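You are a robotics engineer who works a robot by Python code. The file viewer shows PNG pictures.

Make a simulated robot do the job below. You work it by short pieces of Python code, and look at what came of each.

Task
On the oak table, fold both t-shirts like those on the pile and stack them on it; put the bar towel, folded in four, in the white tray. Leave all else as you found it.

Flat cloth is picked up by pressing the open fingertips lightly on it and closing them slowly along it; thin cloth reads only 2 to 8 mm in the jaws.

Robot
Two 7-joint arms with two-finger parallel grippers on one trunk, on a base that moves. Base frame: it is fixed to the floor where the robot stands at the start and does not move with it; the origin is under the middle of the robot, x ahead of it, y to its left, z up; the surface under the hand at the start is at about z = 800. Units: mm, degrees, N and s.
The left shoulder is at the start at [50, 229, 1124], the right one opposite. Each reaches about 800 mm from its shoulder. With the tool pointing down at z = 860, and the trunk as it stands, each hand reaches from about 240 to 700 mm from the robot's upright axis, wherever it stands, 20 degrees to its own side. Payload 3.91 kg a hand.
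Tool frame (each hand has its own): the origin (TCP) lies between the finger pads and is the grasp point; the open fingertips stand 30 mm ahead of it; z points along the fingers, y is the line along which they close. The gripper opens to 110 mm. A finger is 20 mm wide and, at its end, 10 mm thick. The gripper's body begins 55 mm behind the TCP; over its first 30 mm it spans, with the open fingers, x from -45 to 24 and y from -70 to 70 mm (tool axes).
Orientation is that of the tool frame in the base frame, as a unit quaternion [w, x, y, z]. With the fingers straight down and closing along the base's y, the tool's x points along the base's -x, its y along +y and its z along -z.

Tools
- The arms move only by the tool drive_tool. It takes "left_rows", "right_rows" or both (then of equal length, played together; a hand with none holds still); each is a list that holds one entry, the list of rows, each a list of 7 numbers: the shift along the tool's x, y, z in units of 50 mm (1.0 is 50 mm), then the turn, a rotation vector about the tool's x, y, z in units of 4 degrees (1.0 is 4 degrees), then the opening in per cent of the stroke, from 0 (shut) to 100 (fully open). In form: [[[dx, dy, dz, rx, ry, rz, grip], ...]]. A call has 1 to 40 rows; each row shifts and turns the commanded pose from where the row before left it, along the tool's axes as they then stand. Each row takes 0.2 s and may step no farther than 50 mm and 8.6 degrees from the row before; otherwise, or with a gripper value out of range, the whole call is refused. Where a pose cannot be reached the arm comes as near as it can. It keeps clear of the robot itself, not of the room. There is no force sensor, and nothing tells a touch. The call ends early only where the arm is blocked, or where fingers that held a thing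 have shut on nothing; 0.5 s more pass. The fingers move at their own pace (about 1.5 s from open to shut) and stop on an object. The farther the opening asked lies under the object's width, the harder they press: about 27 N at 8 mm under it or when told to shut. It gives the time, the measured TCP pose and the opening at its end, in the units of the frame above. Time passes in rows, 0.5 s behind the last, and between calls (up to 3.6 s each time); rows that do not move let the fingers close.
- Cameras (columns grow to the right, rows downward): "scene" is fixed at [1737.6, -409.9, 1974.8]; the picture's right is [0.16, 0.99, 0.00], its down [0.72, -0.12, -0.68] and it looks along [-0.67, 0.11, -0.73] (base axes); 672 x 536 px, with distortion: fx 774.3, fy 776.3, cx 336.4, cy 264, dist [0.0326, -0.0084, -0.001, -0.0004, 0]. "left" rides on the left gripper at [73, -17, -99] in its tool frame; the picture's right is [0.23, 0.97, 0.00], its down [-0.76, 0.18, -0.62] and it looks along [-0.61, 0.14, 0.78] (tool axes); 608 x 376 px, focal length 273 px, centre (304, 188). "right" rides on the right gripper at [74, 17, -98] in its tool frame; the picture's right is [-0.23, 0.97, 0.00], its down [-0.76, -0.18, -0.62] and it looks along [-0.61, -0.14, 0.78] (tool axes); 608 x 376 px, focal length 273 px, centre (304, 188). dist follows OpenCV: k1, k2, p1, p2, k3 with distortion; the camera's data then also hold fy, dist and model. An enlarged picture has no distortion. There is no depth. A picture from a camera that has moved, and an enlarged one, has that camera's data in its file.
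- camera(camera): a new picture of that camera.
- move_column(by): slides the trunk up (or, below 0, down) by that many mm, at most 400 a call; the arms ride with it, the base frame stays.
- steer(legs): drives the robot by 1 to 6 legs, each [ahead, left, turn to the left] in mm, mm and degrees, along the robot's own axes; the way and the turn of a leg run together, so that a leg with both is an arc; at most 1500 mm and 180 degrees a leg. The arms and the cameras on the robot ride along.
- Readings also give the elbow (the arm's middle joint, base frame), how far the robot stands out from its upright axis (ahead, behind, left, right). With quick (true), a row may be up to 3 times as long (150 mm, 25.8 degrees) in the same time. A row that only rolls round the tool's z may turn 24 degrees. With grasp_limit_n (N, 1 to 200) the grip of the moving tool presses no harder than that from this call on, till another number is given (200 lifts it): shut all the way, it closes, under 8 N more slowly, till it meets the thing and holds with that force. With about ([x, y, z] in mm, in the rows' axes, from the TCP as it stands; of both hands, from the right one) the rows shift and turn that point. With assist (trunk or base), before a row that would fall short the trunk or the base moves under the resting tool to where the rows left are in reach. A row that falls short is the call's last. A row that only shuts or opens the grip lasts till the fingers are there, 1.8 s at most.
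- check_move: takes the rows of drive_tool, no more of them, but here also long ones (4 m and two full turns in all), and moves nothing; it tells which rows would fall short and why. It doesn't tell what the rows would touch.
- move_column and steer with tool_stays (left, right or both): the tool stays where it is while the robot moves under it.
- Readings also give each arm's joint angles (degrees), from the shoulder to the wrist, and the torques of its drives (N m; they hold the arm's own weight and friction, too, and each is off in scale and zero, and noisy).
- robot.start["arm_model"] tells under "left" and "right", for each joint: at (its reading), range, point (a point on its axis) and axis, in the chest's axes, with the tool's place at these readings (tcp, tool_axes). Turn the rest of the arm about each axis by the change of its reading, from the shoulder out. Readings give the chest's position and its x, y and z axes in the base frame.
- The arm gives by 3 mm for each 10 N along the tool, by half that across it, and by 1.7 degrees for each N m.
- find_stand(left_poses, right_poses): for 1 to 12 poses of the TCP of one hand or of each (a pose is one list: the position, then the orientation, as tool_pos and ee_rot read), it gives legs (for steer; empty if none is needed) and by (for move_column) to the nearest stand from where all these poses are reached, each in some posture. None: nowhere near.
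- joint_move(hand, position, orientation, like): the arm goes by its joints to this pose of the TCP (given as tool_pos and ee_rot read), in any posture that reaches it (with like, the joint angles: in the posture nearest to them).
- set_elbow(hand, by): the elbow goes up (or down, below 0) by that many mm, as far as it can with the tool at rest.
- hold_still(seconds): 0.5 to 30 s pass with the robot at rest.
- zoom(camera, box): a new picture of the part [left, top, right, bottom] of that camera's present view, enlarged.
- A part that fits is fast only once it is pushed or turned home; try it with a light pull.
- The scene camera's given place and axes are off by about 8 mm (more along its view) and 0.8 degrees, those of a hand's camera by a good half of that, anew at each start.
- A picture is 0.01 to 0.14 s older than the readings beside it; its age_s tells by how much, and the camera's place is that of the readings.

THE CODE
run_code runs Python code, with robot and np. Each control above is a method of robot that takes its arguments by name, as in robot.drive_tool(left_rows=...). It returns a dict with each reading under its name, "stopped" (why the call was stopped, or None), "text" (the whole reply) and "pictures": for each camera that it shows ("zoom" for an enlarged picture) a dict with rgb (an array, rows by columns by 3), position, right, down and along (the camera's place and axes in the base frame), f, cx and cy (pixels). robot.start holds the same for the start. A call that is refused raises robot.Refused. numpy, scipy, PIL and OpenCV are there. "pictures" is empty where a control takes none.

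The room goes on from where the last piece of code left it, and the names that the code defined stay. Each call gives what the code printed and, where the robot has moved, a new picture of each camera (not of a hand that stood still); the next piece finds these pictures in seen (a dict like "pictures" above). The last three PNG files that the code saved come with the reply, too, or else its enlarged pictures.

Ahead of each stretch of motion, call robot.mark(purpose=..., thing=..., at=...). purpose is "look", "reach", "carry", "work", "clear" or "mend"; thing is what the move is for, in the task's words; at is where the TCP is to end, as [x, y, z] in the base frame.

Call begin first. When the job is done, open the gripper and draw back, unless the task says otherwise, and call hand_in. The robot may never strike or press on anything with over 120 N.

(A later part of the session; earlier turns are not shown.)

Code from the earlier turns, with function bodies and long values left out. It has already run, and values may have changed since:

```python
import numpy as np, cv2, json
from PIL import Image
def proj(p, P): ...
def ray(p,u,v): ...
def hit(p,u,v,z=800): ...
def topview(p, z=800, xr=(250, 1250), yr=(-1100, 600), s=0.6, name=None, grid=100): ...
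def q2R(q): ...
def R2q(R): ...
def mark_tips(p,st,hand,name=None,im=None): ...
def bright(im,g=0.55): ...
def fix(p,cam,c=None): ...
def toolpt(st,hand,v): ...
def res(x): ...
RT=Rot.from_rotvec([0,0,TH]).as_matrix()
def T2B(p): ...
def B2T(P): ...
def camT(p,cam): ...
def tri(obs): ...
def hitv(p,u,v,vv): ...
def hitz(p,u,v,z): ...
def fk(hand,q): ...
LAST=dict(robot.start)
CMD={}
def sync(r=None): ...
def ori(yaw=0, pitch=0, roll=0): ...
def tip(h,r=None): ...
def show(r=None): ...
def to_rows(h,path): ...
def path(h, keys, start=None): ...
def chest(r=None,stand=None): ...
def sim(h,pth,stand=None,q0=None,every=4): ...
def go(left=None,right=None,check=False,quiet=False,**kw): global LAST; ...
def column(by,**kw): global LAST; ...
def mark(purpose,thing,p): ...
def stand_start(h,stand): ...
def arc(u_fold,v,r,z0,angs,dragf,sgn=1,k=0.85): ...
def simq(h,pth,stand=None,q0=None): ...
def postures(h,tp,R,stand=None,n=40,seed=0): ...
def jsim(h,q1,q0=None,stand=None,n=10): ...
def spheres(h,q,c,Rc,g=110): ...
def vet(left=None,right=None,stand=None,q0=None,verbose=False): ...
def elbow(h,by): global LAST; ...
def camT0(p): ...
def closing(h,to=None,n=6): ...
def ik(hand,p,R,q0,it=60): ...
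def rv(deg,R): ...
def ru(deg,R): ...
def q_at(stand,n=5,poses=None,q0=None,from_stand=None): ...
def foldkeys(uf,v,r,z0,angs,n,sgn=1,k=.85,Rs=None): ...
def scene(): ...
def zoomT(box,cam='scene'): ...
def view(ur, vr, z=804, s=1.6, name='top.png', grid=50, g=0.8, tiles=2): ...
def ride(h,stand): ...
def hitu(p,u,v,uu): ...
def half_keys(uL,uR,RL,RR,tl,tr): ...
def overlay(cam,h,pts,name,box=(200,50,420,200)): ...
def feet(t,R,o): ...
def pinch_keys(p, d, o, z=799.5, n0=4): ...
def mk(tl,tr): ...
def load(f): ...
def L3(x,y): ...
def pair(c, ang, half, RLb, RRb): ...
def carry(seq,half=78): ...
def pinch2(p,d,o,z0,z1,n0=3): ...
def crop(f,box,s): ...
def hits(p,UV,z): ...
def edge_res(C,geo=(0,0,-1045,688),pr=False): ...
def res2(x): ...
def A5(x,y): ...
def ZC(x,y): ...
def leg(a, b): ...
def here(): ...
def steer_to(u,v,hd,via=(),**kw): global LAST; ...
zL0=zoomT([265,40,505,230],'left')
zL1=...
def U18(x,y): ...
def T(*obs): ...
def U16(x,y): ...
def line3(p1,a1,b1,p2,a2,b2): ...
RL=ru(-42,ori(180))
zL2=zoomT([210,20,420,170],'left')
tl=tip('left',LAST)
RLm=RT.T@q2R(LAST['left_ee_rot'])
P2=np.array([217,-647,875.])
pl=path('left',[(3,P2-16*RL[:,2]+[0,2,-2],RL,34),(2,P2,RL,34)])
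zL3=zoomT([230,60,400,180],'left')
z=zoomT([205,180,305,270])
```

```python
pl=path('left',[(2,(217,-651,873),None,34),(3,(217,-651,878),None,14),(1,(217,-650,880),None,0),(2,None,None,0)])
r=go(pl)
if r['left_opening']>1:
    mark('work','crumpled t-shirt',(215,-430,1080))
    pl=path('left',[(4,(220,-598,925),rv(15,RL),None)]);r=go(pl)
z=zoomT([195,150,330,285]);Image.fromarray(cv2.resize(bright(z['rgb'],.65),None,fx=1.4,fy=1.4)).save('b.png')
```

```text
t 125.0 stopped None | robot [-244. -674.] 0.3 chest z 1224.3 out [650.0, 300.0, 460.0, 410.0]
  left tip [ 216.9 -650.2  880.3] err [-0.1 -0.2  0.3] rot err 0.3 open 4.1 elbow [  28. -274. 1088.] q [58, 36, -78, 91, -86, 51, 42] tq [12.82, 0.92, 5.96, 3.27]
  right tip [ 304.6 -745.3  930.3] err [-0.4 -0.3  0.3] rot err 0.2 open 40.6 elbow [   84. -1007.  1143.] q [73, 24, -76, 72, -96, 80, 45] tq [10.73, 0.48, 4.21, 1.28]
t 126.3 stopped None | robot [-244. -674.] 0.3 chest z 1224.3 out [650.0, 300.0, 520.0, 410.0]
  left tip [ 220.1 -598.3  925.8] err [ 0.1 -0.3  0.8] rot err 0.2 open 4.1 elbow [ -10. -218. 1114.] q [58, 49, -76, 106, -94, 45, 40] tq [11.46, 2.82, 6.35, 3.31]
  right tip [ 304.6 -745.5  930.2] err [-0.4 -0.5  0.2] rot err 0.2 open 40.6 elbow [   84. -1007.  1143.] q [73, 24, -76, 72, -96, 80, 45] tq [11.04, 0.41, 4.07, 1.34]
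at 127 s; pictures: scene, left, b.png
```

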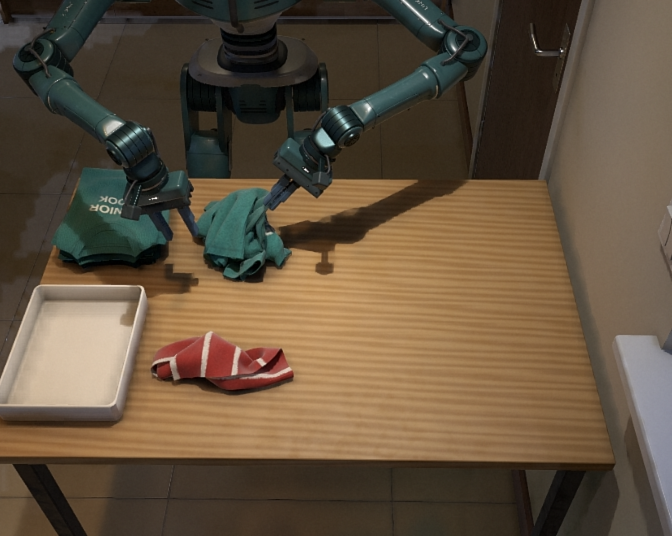

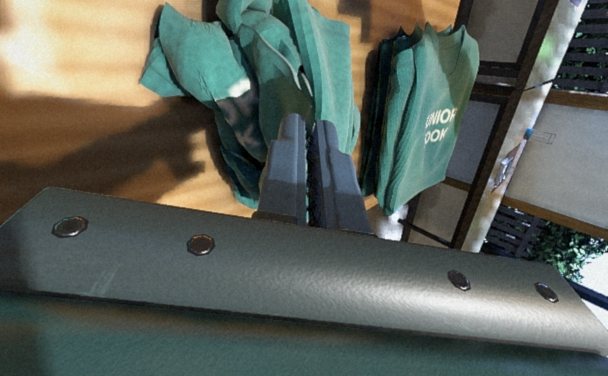

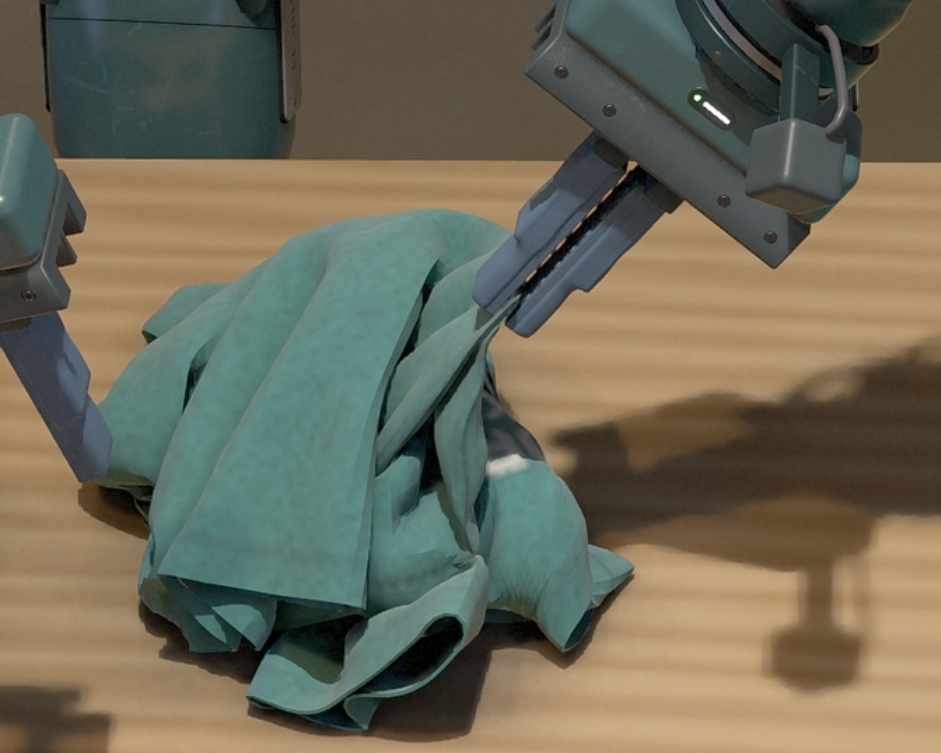

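```python
zL4=zoomT([225,20,385,160],'left');Image.fromarray(cv2.resize(bright(zL4['rgb'],.65),None,fx=1.6,fy=1.6)).save('a.png')
zR4=zoomT([120,60,320,200],'right');Image.fromarray(cv2.resize(bright(zR4['rgb'],.65),None,fx=1.6,fy=1.6)).save('b.png')
z=zoomT([235,190,300,255]);Image.fromarray(cv2.resize(bright(z['rgb'],.65),None,fx=1.4,fy=1.4)).save('c.png')
```

```text
at 132 s; pictures: a.png, b.png, c.png
```

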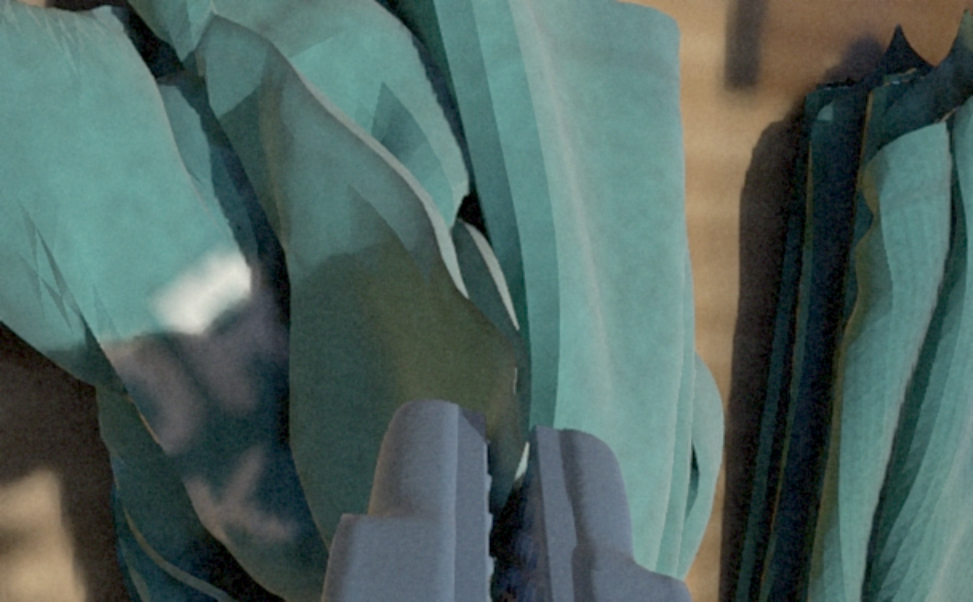

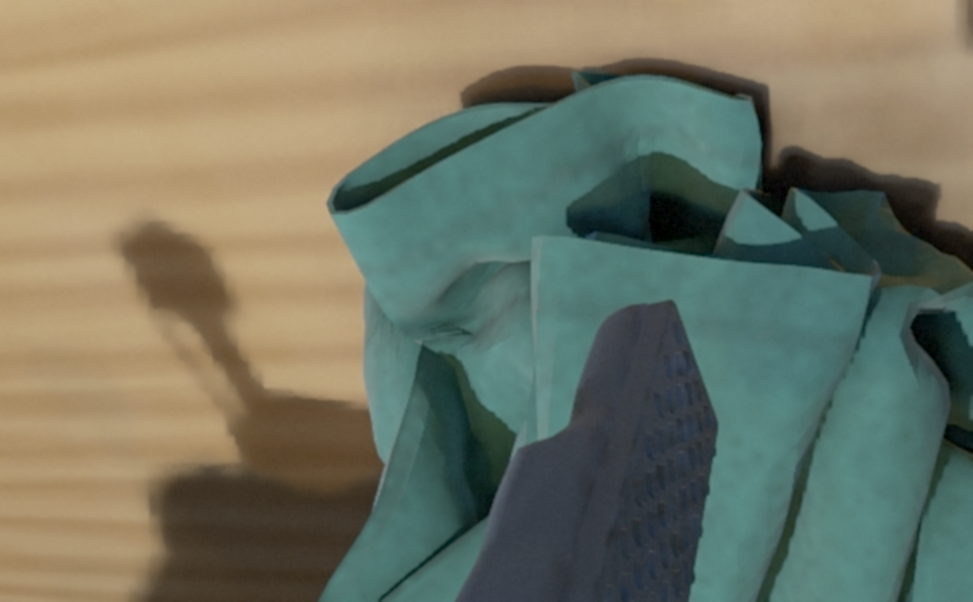

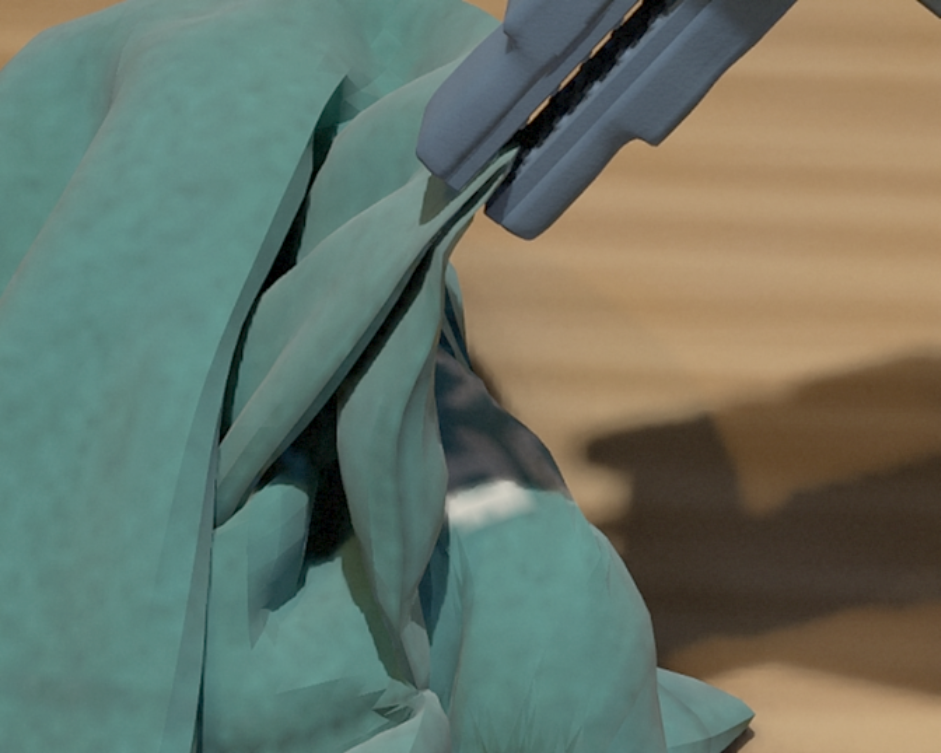

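```python
def U14(x,y): return ((x+.5)/1.4-.5,(y+.5)/1.4-.5)
Pb=T((zR4,U16(420,345)),(z,U14(420,690)));T((zR4,U16(420,345)),(zL4,U16(205,70)))
RRp=ru(28,ori(-180))
pr=path('right',[(5,(272,-655,900),RRp,14),(4,(258,-632,845),RRp,0),(3,(256,-628,812),RRp,0)])
pl=path('left',[(9,(220,-585,930),None,None),(3,(218,-570,945),None,None)])
q=vet(pl,pr,verbose=False);rr=go(pl,pr,check=True)
```

```text
[ 263.  -604.6  851.3] [0.7 0.7]
[ 265.1 -607.8  855.4] [0.5 0.5]
ik err L/R [0.1 0.2] | clear hands 42@9 wall 165@11 handle/sill 189 table 58 | joint margin [36. 37.]
  end q [ 59.  54. -74. 108. -88.  47.  37.] [  57.   14.  -78.   68. -101.   59.   46.] elbows [ -25. -200. 1127.] [  64. -956. 1064.]
max step 24.2 mm 2.6 deg
every row is in reach
at 136 s; pictures: scene
```

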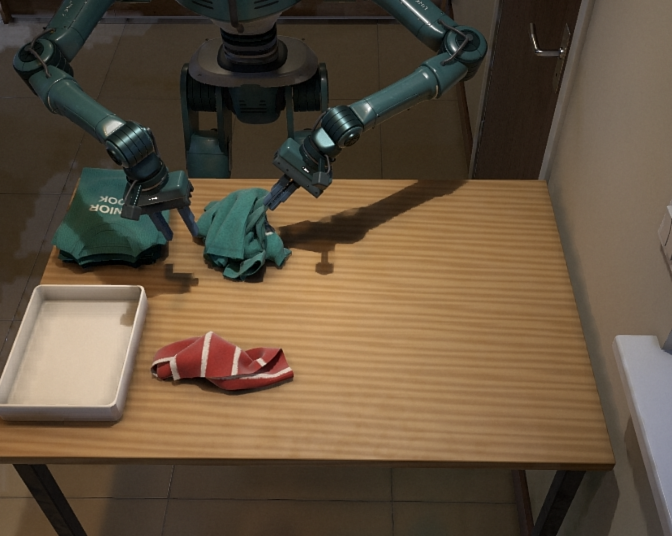

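```python
mark('mend','crumpled t-shirt',(268,-620,837))
RRp=ru(22,ori(-180))
pr=path('right',[(6,(275,-642,902),RRp,14),(4,(269,-613,830),RRp,0),(2,(268,-608,809),RRp,0),(5,None,None,0)])
pl=path('left',[(12,None,None,None),(5,(214,-560,958),None,None)])
q=vet(pl,pr);r=go(pl,pr,grasp_limit_n=2)
z=zoomT([195,140,345,285]);Image.fromarray(cv2.resize(bright(z['rgb'],.65),None,fx=1.4,fy=1.4)).save('b.png')
zL4=zoomT([205,0,405,160],'left');Image.fromarray(cv2.resize(bright(zL4['rgb'],.65),None,fx=1.6,fy=1.6)).save('a.png')
```

```text
ik err L/R [0.1 0.2] | clear hands 20@11 wall 158@16 handle/sill 183 table 63 | joint margin [35. 30.]
  end q [ 60.  56. -73. 109. -87.  48.  36.] [  61.    7.  -81.   59. -103.   63.   48.] elbows [ -32. -193. 1135.] [  77. -914. 1075.]
t 141.3 stopped stopped in row 17 (left hand): the held thing left the tool; the commanded pose is now the measured one | robot [-244. -674.] 0.3 chest z 1224.2 out [620.0, 300.0, 540.0, 320.0]
  left tip [ 214.  -560.1  958.6] err [-0.  -0.1  0.6] rot err 0.3 open 0.0 elbow [ -33. -193. 1134.] q [60, 56, -72, 110, -87, 48, 37] tq [11.06, 2.7, 6.24, 2.7]
  right tip [ 268.  -608.1  810.8] err [ 0.  -0.1  1.8] rot err 0.4 open 0.0 elbow [  77. -916. 1076.] q [61, 7, -81, 60, -103, 63, 48] tq [9.79, -0.87, 3.05, 2.03]
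time: 141.3
left_tool_pos: [619.1, -325.0, 980.1]
left_ee_rot: [0.365, 0.918, -0.126, 0.093]
left_opening: 0.0
left_joint angles: [59.5, 56.3, -72.3, 109.6, -86.9, 47.9, 36.6]
left_joint torques: [11.06, 2.7, 6.24, 2.7, 0.24, -0.57, 0.06]
left_elbow: [442.0, 59.1, 1134.1]
right_tool_pos: [664.3, -413.5, 838.6]
right_ee_rot: [-0.191, 0.978, -0.083, 0.019]
right_opening: 0.0
right_joint angles: [60.8, 7.0, -80.9, 59.8, -103.2, 62.7, 48.1]
right_joint torques: [9.79, -0.87, 3.05, 2.03, 0.11, 0.0, 0.08]
right_elbow: [425.0, -672.0, 1076.1]
left joints allow a turn about the tool's z of: [200.0, -130.0]
right joints allow a turn about the tool's z of: [130.0, -220.0]
trunk travel left (down, up): [-444.0, 59.0]
robot x, y, heading: [150.4, -378.3, -9.7]
stands out: [620.0, 300.0, 540.0, 320.0]
chest position: [149.2, -373.5, 1224.2]
chest axes: [[0.9854, -0.1703, 0.0002], [0.1703, 0.9854, 0.0], [-0.0002, 0.0, 1.0]]
stopped in row 17 (left hand): the held thing left the tool; the commanded pose is now the measured one
at 142 s; pictures: scene, right, left, b.png, a.png
```

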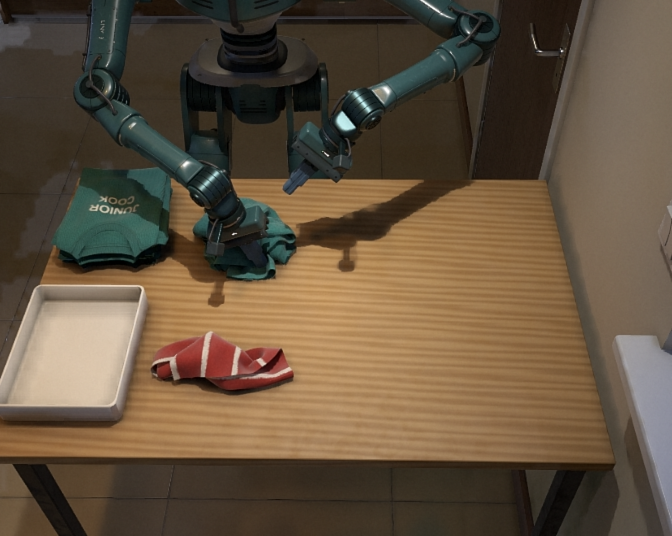

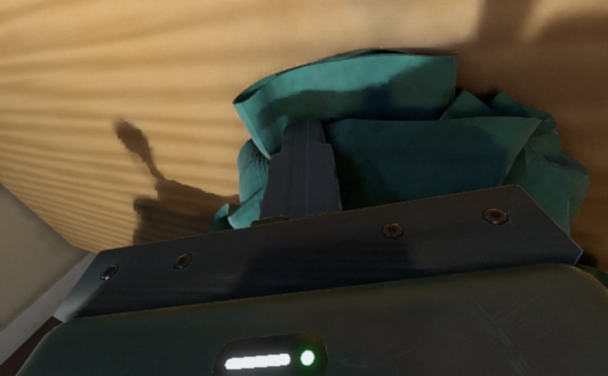

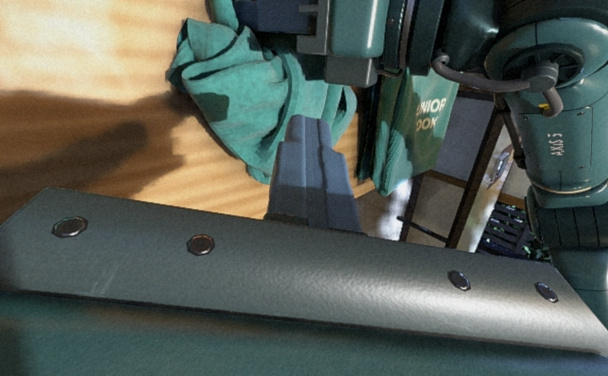

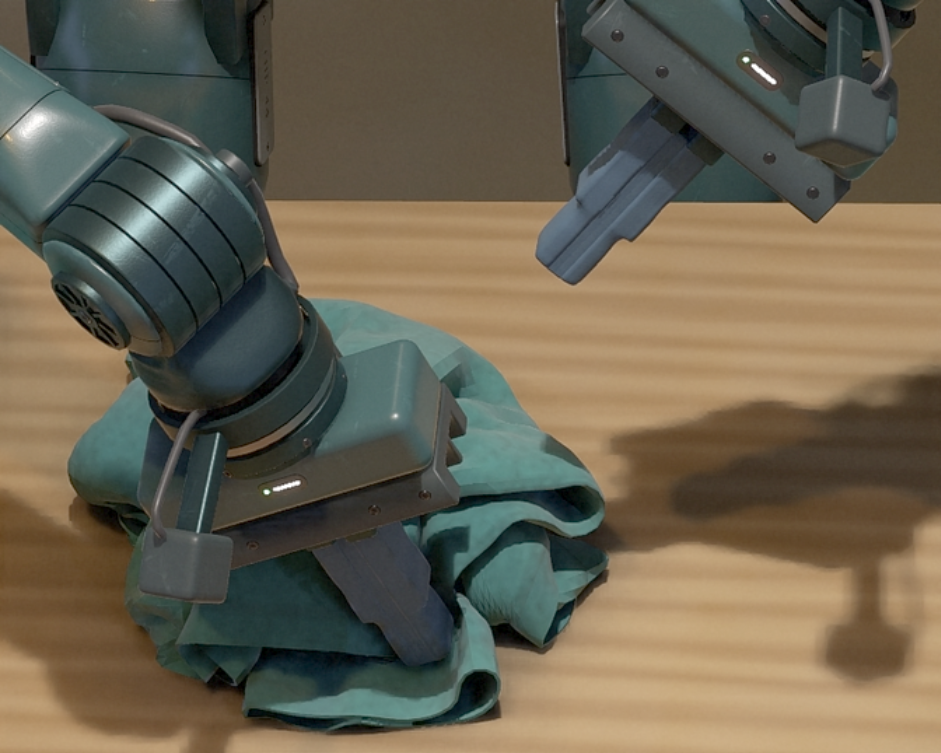

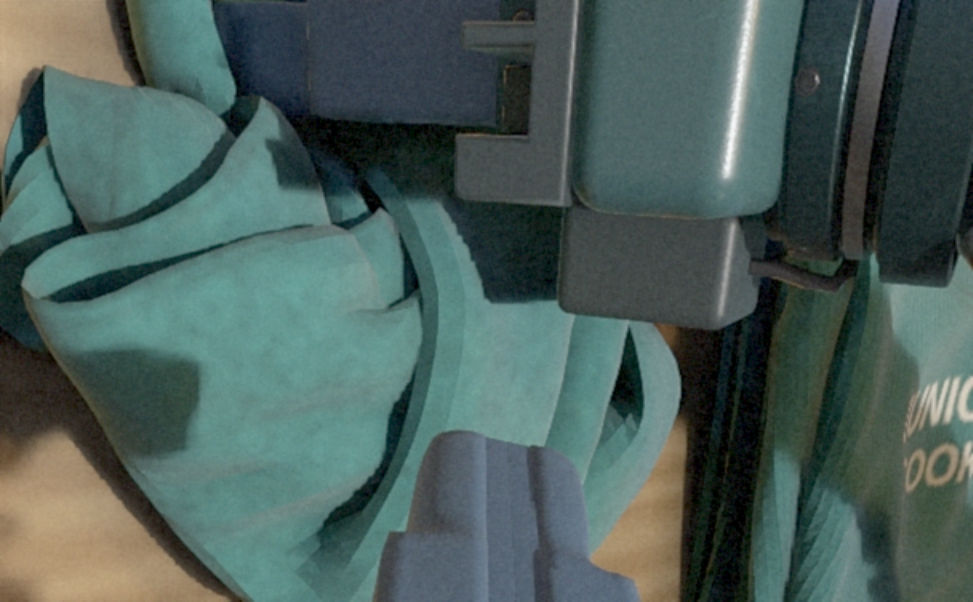

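```python
sync();CMD['left']=(CMD['left'][0],CMD['left'][1],0.);CMD['right']=(CMD['right'][0],CMD['right'][1],0.)
mark('reach','crumpled t-shirt',(280,-740,940))
pr=path('right',[(3,(272,-628,865),None,0),(6,(290,-735,920),ru(25,ori(-180)),40)])
pl=path('left',[(3,None,None,20),(6,(222,-545,930),ru(-42,ori(180)),34)])
q=vet(pl,pr);r=go(pl,pr,grasp_limit_n=200)
z=zoomT([195,185,307,290]);Image.fromarray(cv2.resize(bright(z['rgb'],.65),None,fx=1.7,fy=1.7,interpolation=cv2.INTER_CUBIC)).save('b.png')
zL5=zoomT([205,0,445,170],'left');Image.fromarray(cv2.resize(bright(zL5['rgb'],.65),None,fx=1.8,fy=1.8)).save('a.png')
zR5=zoomT([150,30,390,190],'right');Image.fromarray(cv2.resize(bright(zR5['rgb'],.65),None,fx=1.8,fy=1.8)).save('c.png')
```

```text
ik err L/R [0. 0.] | clear hands 50@0 wall 157@0 handle/sill 182 table 86 | joint margin [34. 32.]
  end q [ 60.  51. -72.  95. -74.  60.  31.] [ 67.  29. -73.  77. -93.  73.  43.] elbows [ -12. -212. 1124.] [   67. -1029.  1121.]
t 144.5 stopped None | robot [-244. -674.] 0.3 chest z 1224.3 out [640.0, 300.0, 530.0, 430.0]
  left tip [ 221.4 -545.4  930. ] err [-0.6 -0.4  0. ] rot err 0.2 open 34.2 elbow [ -12. -211. 1123.] q [60, 51, -72, 95, -74, 60, 31] tq [12.68, 2.43, 6.01, 3.07]
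  right tip [ 289.9 -735.6  919.8] err [-0.1 -0.6 -0.2] rot err 0.2 open 40.3 elbow [   67. -1029.  1121.] q [67, 29, -73, 77, -92, 74, 43] tq [10.09, 0.15, 4.23, 1.74]
at 145 s; pictures: scene, right, left, b.png, a.png, c.png
```

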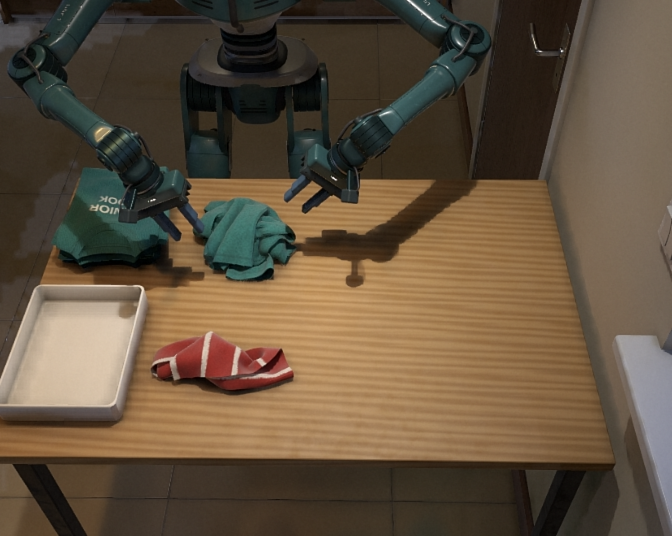

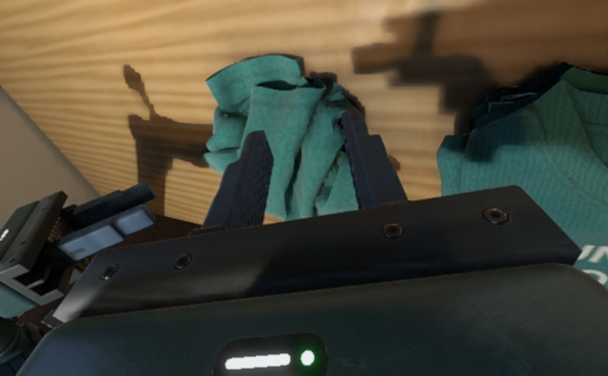

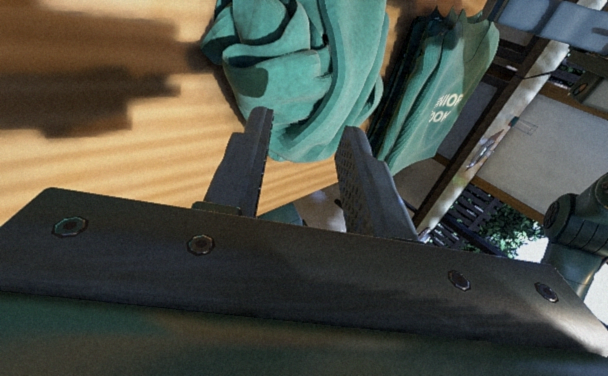

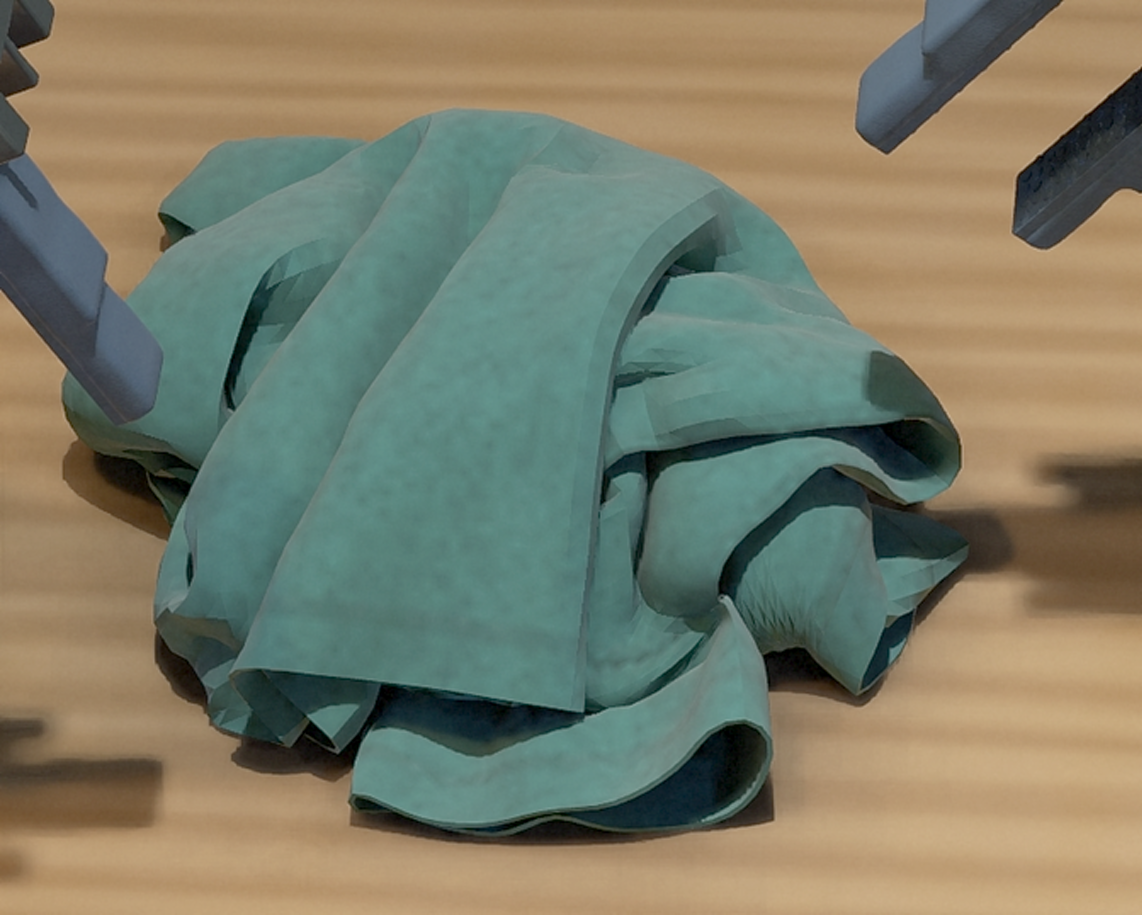

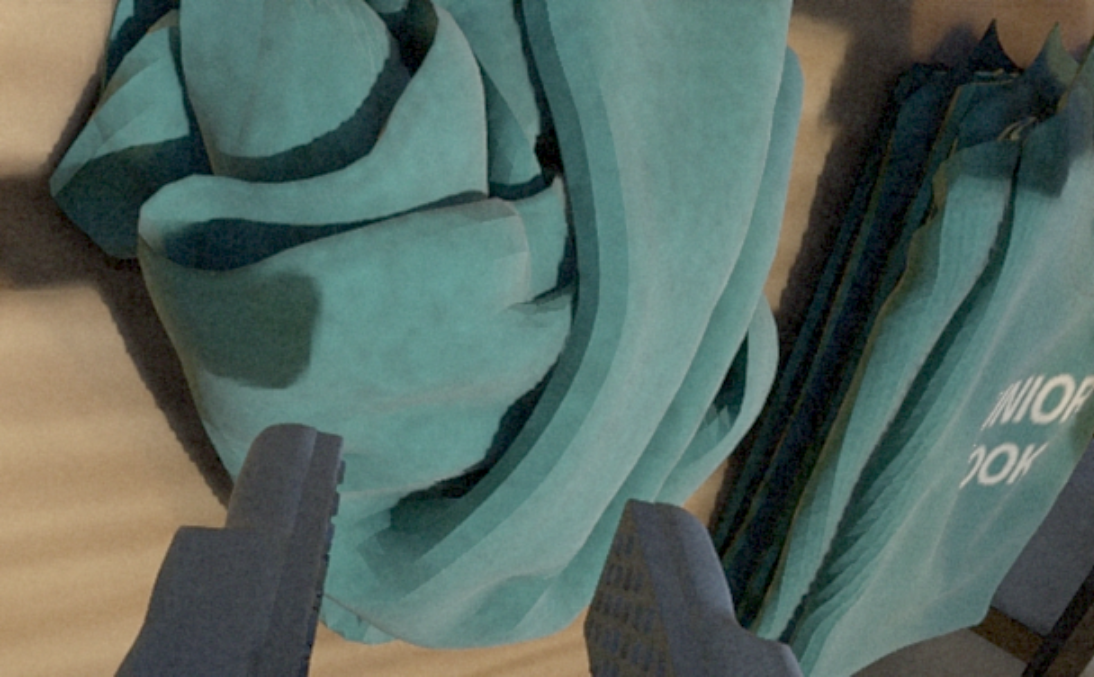

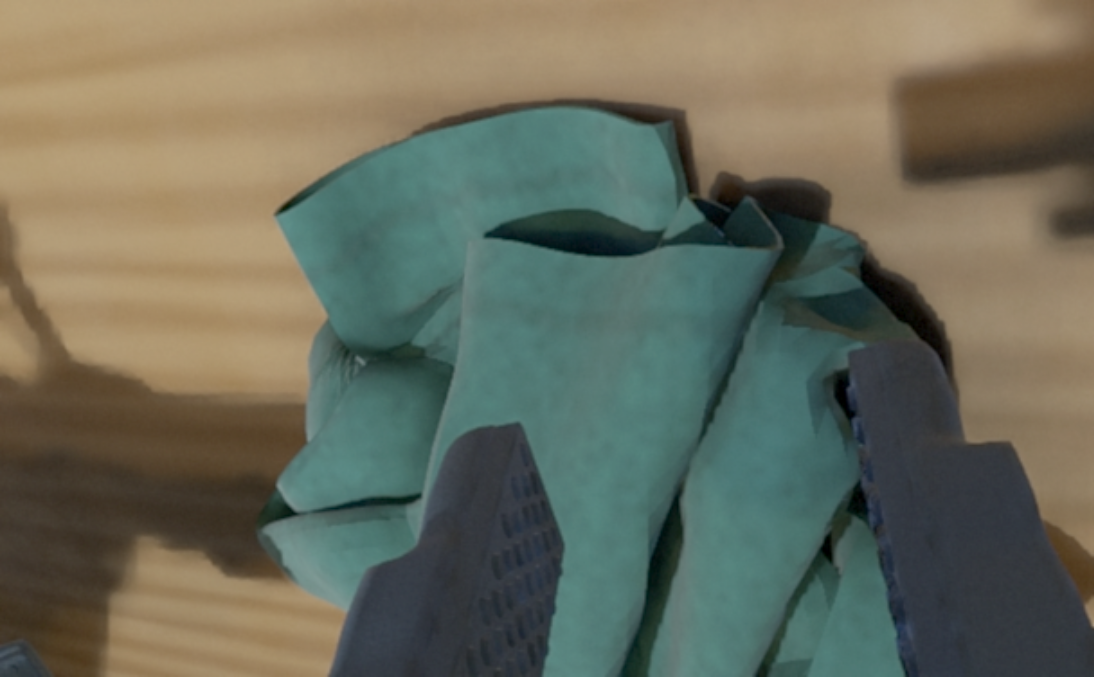

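```python
z6=zoomT([200,240,270,290]);im=z6['rgb'];print(z6['f'])
Image.fromarray(cv2.resize(bright(im,.55),None,fx=1.7,fy=1.7,interpolation=cv2.INTER_CUBIC)).save('a.png')
zR6=zoomT([245,60,365,135],'right');Image.fromarray(cv2.resize(bright(zR6['rgb'],.55),None,fx=1.8,fy=1.8)).save('b.png')
```

```text
7450.7
at 145 s; pictures: a.png, b.png
```

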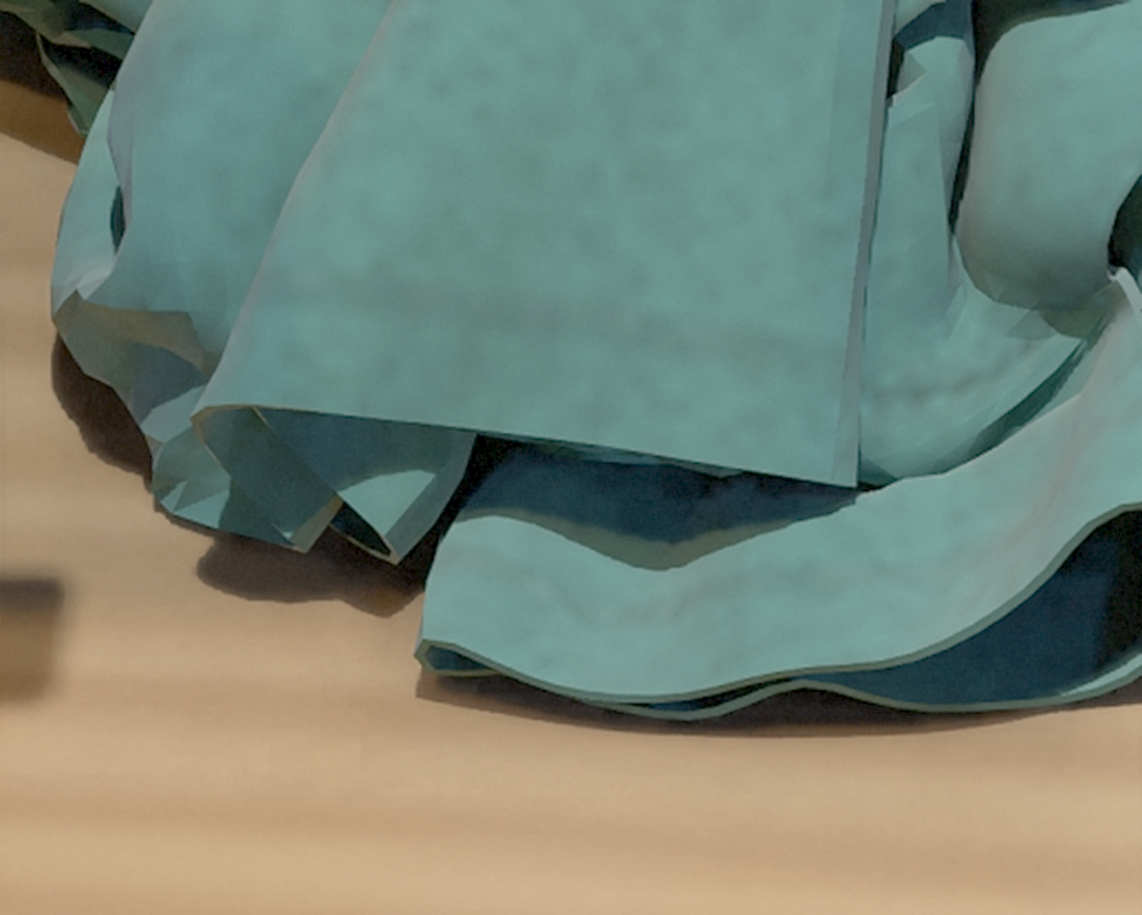

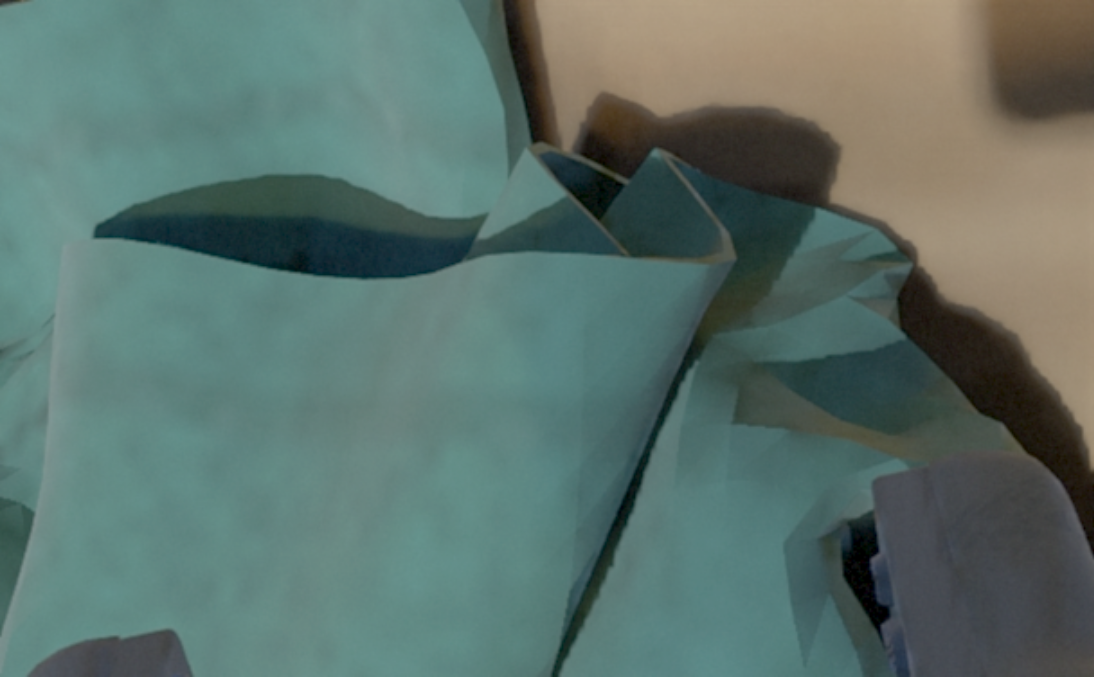

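```python
Ps=T((zR5,U18(277,213)),(z,ZC(772,738)));T((zR5,U18(672,122)),(z,ZC(351,797)));T((zR5,U18(345,345)),(z,ZC(724,597)))
print('shadow corner',hit(z,*ZC(773,820),802))
RR=ru(5,ori(-180))
pr=path('right',[(5,(300,-640,880),ru(12,ori(-180)),40),(3,(298,-598,835),RR,40),(2,(298,-598,802),RR,40),(3,(298,-600,900),RR,0),(4,(290,-600,1100),rv(35,ru(25,ori(-180))),0),(4,(280,-590,1300),rv(65,ru(35,ori(-180))),0),(4,(270,-580,1490),rv(90,ru(35,ori(-180))),0)])
pl=path('left',[(6,(205,-440,935),ru(-45,ori(180)),50),(19,None,None,None)])
q=vet(pl,pr,verbose=True)
```

```text
[ 295.6 -582.2  829. ] [1. 1.]
[ 298.2 -679.7  808.7] [0.5 0.5]
[ 265.1 -595.1  840. ] [0.9 0.9]
shadow corner [ 297.73646827 -583.99591928  802.        ]
0 [  0.   0. 157. 165. 189. 155.  49.  41.] [ -25. -200. 1127.] [   78. -1007.  1123.] [ 59.  54. -71.  95. -72.  61.  27.] [ 69.  24. -75.  74. -95.  74.  46.]
1 [  0.   0. 163. 155. 176. 155.  49.  40.] [ -38. -190. 1131.] [  86. -983. 1124.] [ 58.  57. -70.  95. -69.  62.  24.] [ 70.  20. -76.  71. -97.  75.  48.]
2 [  0.   0. 169. 147. 166. 155.  50.  38.] [ -50. -182. 1135.] [  93. -959. 1126.] [ 56.  60. -69.  94. -66.  63.  20.] [ 70.  15. -78.  67. -99.  75.  49.]
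3 [  0.   0. 166. 140. 159. 154.  50.  33.] [ -60. -175. 1139.] [  97. -934. 1126.] [ 56.  62. -68.  94. -64.  64.  17.] [  71.   10.  -80.   63. -100.   76.   50.]
4 [  0.   0. 157. 136. 155. 146.  50.  29.] [ -66. -171. 1141.] [  99. -908. 1126.] [ 55.  63. -67.  93. -62.  65.  14.] [  71.    6.  -82.   58. -102.   76.   50.]
5 [  0.   0. 140. 135. 153. 135.  50.  23.] [ -68. -170. 1141.] [  99. -879. 1125.] [ 54.  64. -67.  92. -61.  65.  13.] [  71.    0.  -83.   51. -103.   76.   50.]
6 [  0.   0. 122. 135. 153. 122.  50.  18.] [ -68. -170. 1141.] [  95. -848. 1127.] [ 54.  64. -67.  92. -61.  65.  13.] [  71.   -5.  -87.   44. -102.   74.   49.]
7 [  0.   0. 111. 135. 153. 107.  50.  13.] [ -68. -170. 1141.] [  89. -822. 1126.] [ 54.  64. -67.  92. -61.  65.  13.] [  71.  -10.  -90.   36. -101.   73.   47.]
8 [  0.   0. 112. 135. 153.  87.  50.  10.] [ -68. -170. 1141.] [  83. -810. 1117.] [ 54.  64. -67.  92. -61.  65.  13.] [  69.  -13.  -90.   31. -101.   71.   45.]
9 [  0.   0. 114. 135. 153.  74.  50.   9.] [ -68. -170. 1141.] [  77. -800. 1112.] [ 54.  64. -67.  92. -61.  65.  13.] [  68.  -14.  -90.   27. -101.   70.   42.]
10 [  0.   0. 112. 135. 153.  91.  50.  11.] [ -68. -170. 1141.] [  84. -813. 1119.] [ 54.  64. -67.  92. -61.  65.  13.] [  69.  -12.  -90.   32. -101.   72.   45.]
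11 [  0.   0. 114. 135. 153. 130.  50.  15.] [ -68. -170. 1141.] [  96. -833. 1137.] [ 54.  64. -67.  92. -61.  65.  13.] [  73.   -8.  -90.   41. -100.   75.   50.]
12 [  0.   0. 120. 135. 153. 154.  50.  17.] [ -68. -170. 1141.] [ 104. -845. 1159.] [ 54.  64. -67.  92. -61.  65.  13.] [ 78.  -6. -89.  47. -97.  79.  53.]
13 [  0.   0. 135. 135. 153. 154.  50.  26.] [ -68. -170. 1141.] [ 112. -896. 1176.] [ 54.  64. -67.  92. -61.  65.  13.] [  81.    3.  -89.   66. -102.   74.   62.]
14 [  0.   0. 150. 135. 153. 154.  50.  33.] [ -68. -170. 1141.] [ 112. -932. 1196.] [ 54.  64. -67.  92. -61.  65.  13.] [  85.   10.  -87.   80. -107.   71.   68.]
15 [  0.   0. 169. 135. 153. 154.  50.  38.] [ -68. -170. 1141.] [ 109. -961. 1214.] [ 54.  64. -67.  92. -61.  65.  13.] [  88.   15.  -86.   91. -112.   68.   73.]
16 [  0.   0. 197. 135. 153. 154.  50.  43.] [ -68. -170. 1141.] [ 104. -983. 1229.] [ 54.  64. -67.  92. -61.  65.  13.] [  90.   20.  -83.   99. -117.   65.   77.]
17 [  0.   0. 215. 135. 153. 154.  50.  41.] [ -68. -170. 1141.] [ 100. -992. 1247.] [ 54.  64. -67.  92. -61.  65.  13.] [  94.   21.  -82.  103. -120.   65.   77.]
18 [  0.   0. 241. 135. 153. 154.  50.  38.] [ -68. -170. 1141.] [  96. -998. 1264.] [ 54.  64. -67.  92. -61.  65.  13.] [  97.   22.  -79.  106. -123.   64.   77.]
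19 [  0.   0. 268. 135. 153. 154.  50.  37.] [ -68. -170. 1141.] [   92. -1001.  1280.] [ 54.  64. -67.  92. -61.  65.  13.] [ 100.   23.  -77.  107. -126.   63.   76.]
20 [  0.   0. 300. 135. 153. 154.  50.  36.] [ -68. -170. 1141.] [   88. -1004.  1294.] [ 54.  64. -67.  92. -61.  65.  13.] [ 103.   24.  -75.  108. -128.   61.   74.]
21 [  0.   0. 335. 135. 153. 154.  50.  36.] [ -68. -170. 1141.] [   78. -1003.  1328.] [ 54.  64. -67.  92. -61.  65.  13.] [ 110.   23.  -78.  106. -128.   58.   74.]
22 [  0.   0. 372. 135. 153. 154.  50.  36.] [ -68. -170. 1141.] [   65. -1001.  1360.] [ 54.  64. -67.  92. -61.  65.  13.] [ 117.   23.  -80.  104. -128.   55.   74.]
23 [  0.   0. 387. 135. 153. 154.  50.  36.] [ -68. -170. 1141.] [  46. -997. 1394.] [ 54.  64. -67.  92. -61.  65.  13.] [ 125.   22.  -84.  101. -128.   51.   75.]
24 [  0.   0. 399. 135. 153. 154.  50.  36.] [ -68. -170. 1141.] [  24. -992. 1423.] [ 54.  64. -67.  92. -61.  65.  13.] [ 132.   21.  -89.   97. -128.   46.   76.]
ik err L/R [0.1 0.2] | clear hands 111@7 wall 135@5 handle/sill 153 table 74 | joint margin [49.  9.]
  end q [ 54.  64. -67.  92. -61.  65.  13.] [ 132.   21.  -89.   97. -128.   46.   76.] elbows [ -68. -170. 1141.] [  24. -992. 1423.]
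at 145 s; pictures: none, as the robot has not moved
```

```python
print('sleeve edge',hit(z,*ZC(480,832),805),'hem edge',T((zR5,U18(485,238)),(z,ZC(585,712))))
mark('reach','crumpled t-shirt',(297,-652,830))
RR=ru(2,ori(-180))
pr=path('right',[(5,(298,-665,865),ru(6,ori(-180)),36),(3,(297,-652,812),RR,36),(2,(297,-652,800.5),RR,36)])
pl=path('left',[(7,(215,-450,930),ru(-48,ori(180)),45),(3,None,None,None)])
q=vet(pl,pr);r=go(pl,pr)
zz=zoomT([220,50,400,170],'right');Image.fromarray(bright(zz['rgb'],.6)).save('a.png')
```

```text
[ 279.3 -627.7  816.2] [1.1 1.1]
sleeve edge [ 304.64617956 -649.80858077  805.        ] hem edge [ 279.30888227 -627.73198906  816.20871546]
ik err L/R [0.2 0.1] | clear hands 140@7 wall 142@6 handle/sill 156 table 75 | joint margin [49. 20.]
  end q [ 53.  61. -66.  89. -59.  65.  10.] [  67.   -3.  -88.   42. -107.   74.   47.] elbows [ -60. -177. 1131.] [  88. -860. 1103.]
t 147.0 stopped None | robot [-244. -674.] 0.3 chest z 1224.5 out [640.0, 300.0, 560.0, 300.0]
  left tip [ 214.8 -450.   930.2] err [-0.2 -0.   0.2] rot err 0.3 open 46.1 elbow [ -59. -178. 1130.] q [53, 61, -66, 88, -59, 66, 10] tq [11.03, 4.91, 6.22, 2.67]
  right tip [ 297.7 -651.4  802.8] err [0.7 0.6 2.3] rot err 0.4 open 36.0 elbow [  89. -859. 1105.] q [67, -4, -88, 42, -107, 74, 47] tq [8.51, -0.77, 1.61, 0.47]
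at 147 s; pictures: scene, right, left, a.png
```

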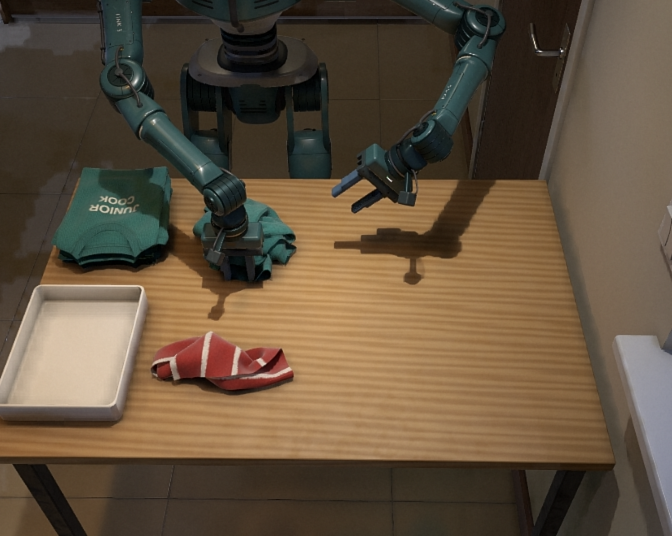

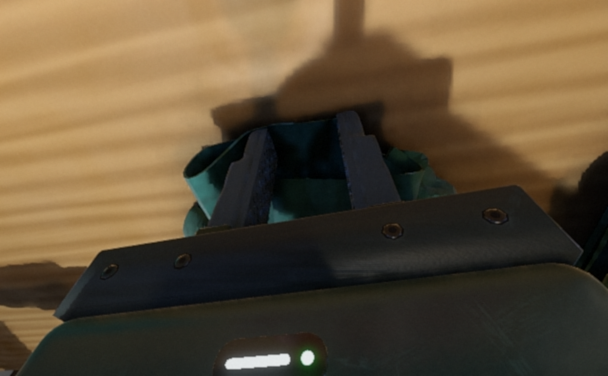

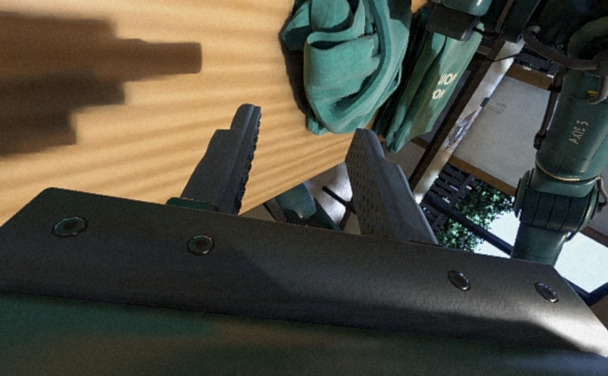

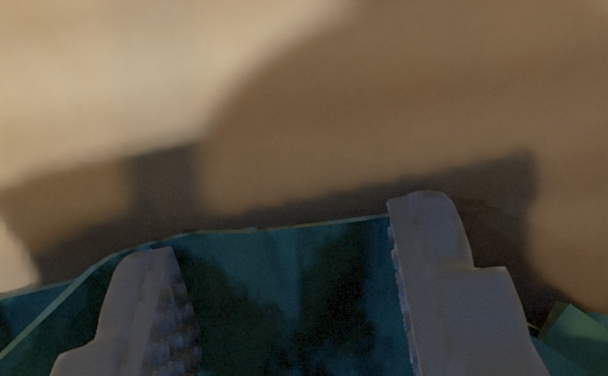

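```python
pr=path('right',[(4,None,None,14),(1,None,None,0),(2,None,None,0)])
r=go(right=pr)
if r['right_opening']>1:
    mark('work','crumpled t-shirt',(250,-600,1470))
    pr=path('right',[(2,(303,-648,835),None,None),(4,(305,-630,930),rv(12,ru(14,ori(-180))),None)]);r=go(right=pr)
z=zoomT([180,160,320,290]);Image.fromarray(cv2.resize(bright(z['rgb'],.65),None,fx=1.3,fy=1.3)).save('b.png')
```

```text
t 154.4 stopped None | robot [-244. -674.] 0.3 chest z 1224.4 out [650.0, 300.0, 560.0, 300.0]
  left tip [ 215.  -450.1  930.3] err [-0.  -0.1  0.3] rot err 0.3 open 46.1 elbow [ -59. -178. 1130.] q [53, 61, -66, 89, -59, 66, 10] tq [11.24, 4.96, 6.12, 2.49]
  right tip [ 297.7 -651.3  802.9] err [0.7 0.7 2.4] rot err 0.2 open 5.2 elbow [  89. -859. 1105.] q [67, -3, -88, 42, -107, 74, 47] tq [8.56, -0.87, 1.93, 0.81]
t 156.1 stopped None | robot [-244. -674.] 0.3 chest z 1224.4 out [620.0, 300.0, 560.0, 340.0]
  left tip [ 215.2 -450.1  929.9] err [ 0.2 -0.1 -0.1] rot err 0.4 open 46.1 elbow [ -59. -178. 1130.] q [53, 61, -66, 89, -59, 66, 10] tq [11.27, 5.09, 6.17, 2.69]
  right tip [ 304.7 -629.9  929.9] err [-0.3  0.1 -0.1] rot err 0.3 open 4.6 elbow [ 102. -940. 1144.] q [74, 12, -82, 74, -110, 72, 61] tq [10.97, -0.19, 4.36, 1.03]
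at 157 s; pictures: scene, right, b.png
```

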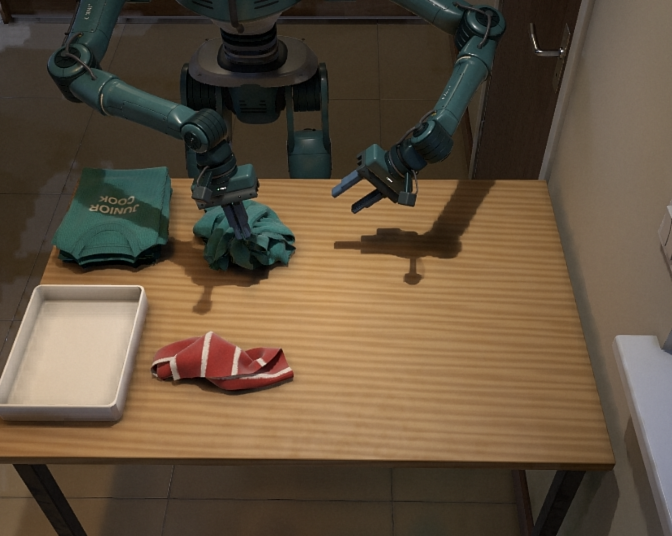

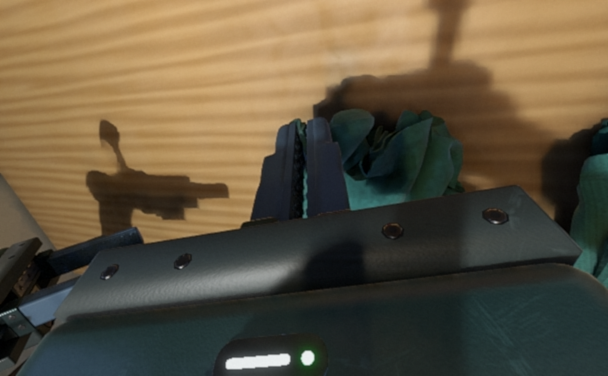

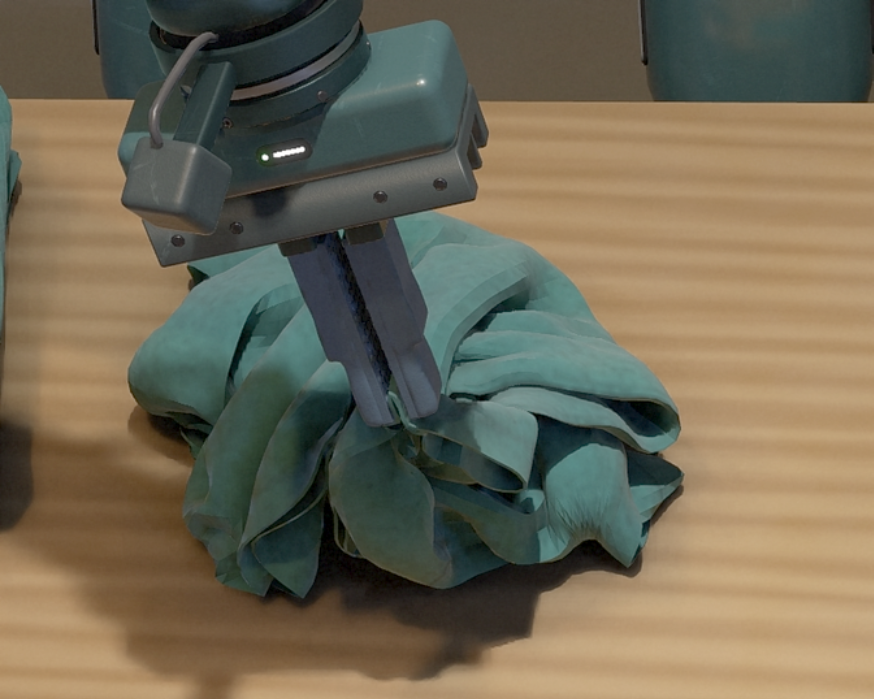

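```python
pr=path('right',[(5,(295,-590,1100),rv(35,ru(25,ori(-180))),0),(6,(275,-570,1300),rv(62,ru(35,ori(-180))),0),(6,(255,-570,1480),rv(85,ru(38,ori(-180))),0)])
q=vet(right=pr);rr=go(right=pr,check=True)
if 'every row' in rr['text']:
    r=go(right=pr)
    z=zoomT([150,0,420,290]);Image.fromarray(cv2.resize(bright(z['rgb'],.65),None,fx=1.6,fy=1.6)).save('b.png')
    Lh=camT(robot.camera(camera='left')['pictures']['left'],'left');Image.fromarray(cv2.resize(bright(Lh['rgb'],.65),None,fx=1.6,fy=1.6)).save('a.png')
```

```text
ik err L/R [0.  0.1] | clear hands 154@1 wall 143@0 handle/sill 157 table 145 | joint margin [49. 36.]
  end q [ 53.  61. -66.  89. -59.  66.  10.] [ 115.   18.  -67.   97. -128.   59.   61.] elbows [ -59. -178. 1130.] [  74. -974. 1360.]
max step 34.7 mm 5.1 deg
every row is in reach
t 160.7 stopped None | robot [-244. -674.] 0.3 chest z 1223.4 out [560.0, 300.0, 560.0, 360.0]
  left tip [ 215.1 -450.2  929.5] err [ 0.1 -0.2 -0.5] rot err 0.4 open 46.1 elbow [ -59. -178. 1130.] q [53, 61, -66, 89, -59, 66, 10] tq [11.09, 5.14, 6.28, 2.58]
  right tip [ 255.5 -570.3 1479.3] err [ 0.5 -0.3 -0.7] rot err 0.4 open 4.3 elbow [  85. -964. 1341.] q [111, 16, -61, 97, -131, 63, 58] tq [8.33, 1.37, 4.09, -1.73]
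at 162 s; pictures: scene, right, b.png, a.png
```

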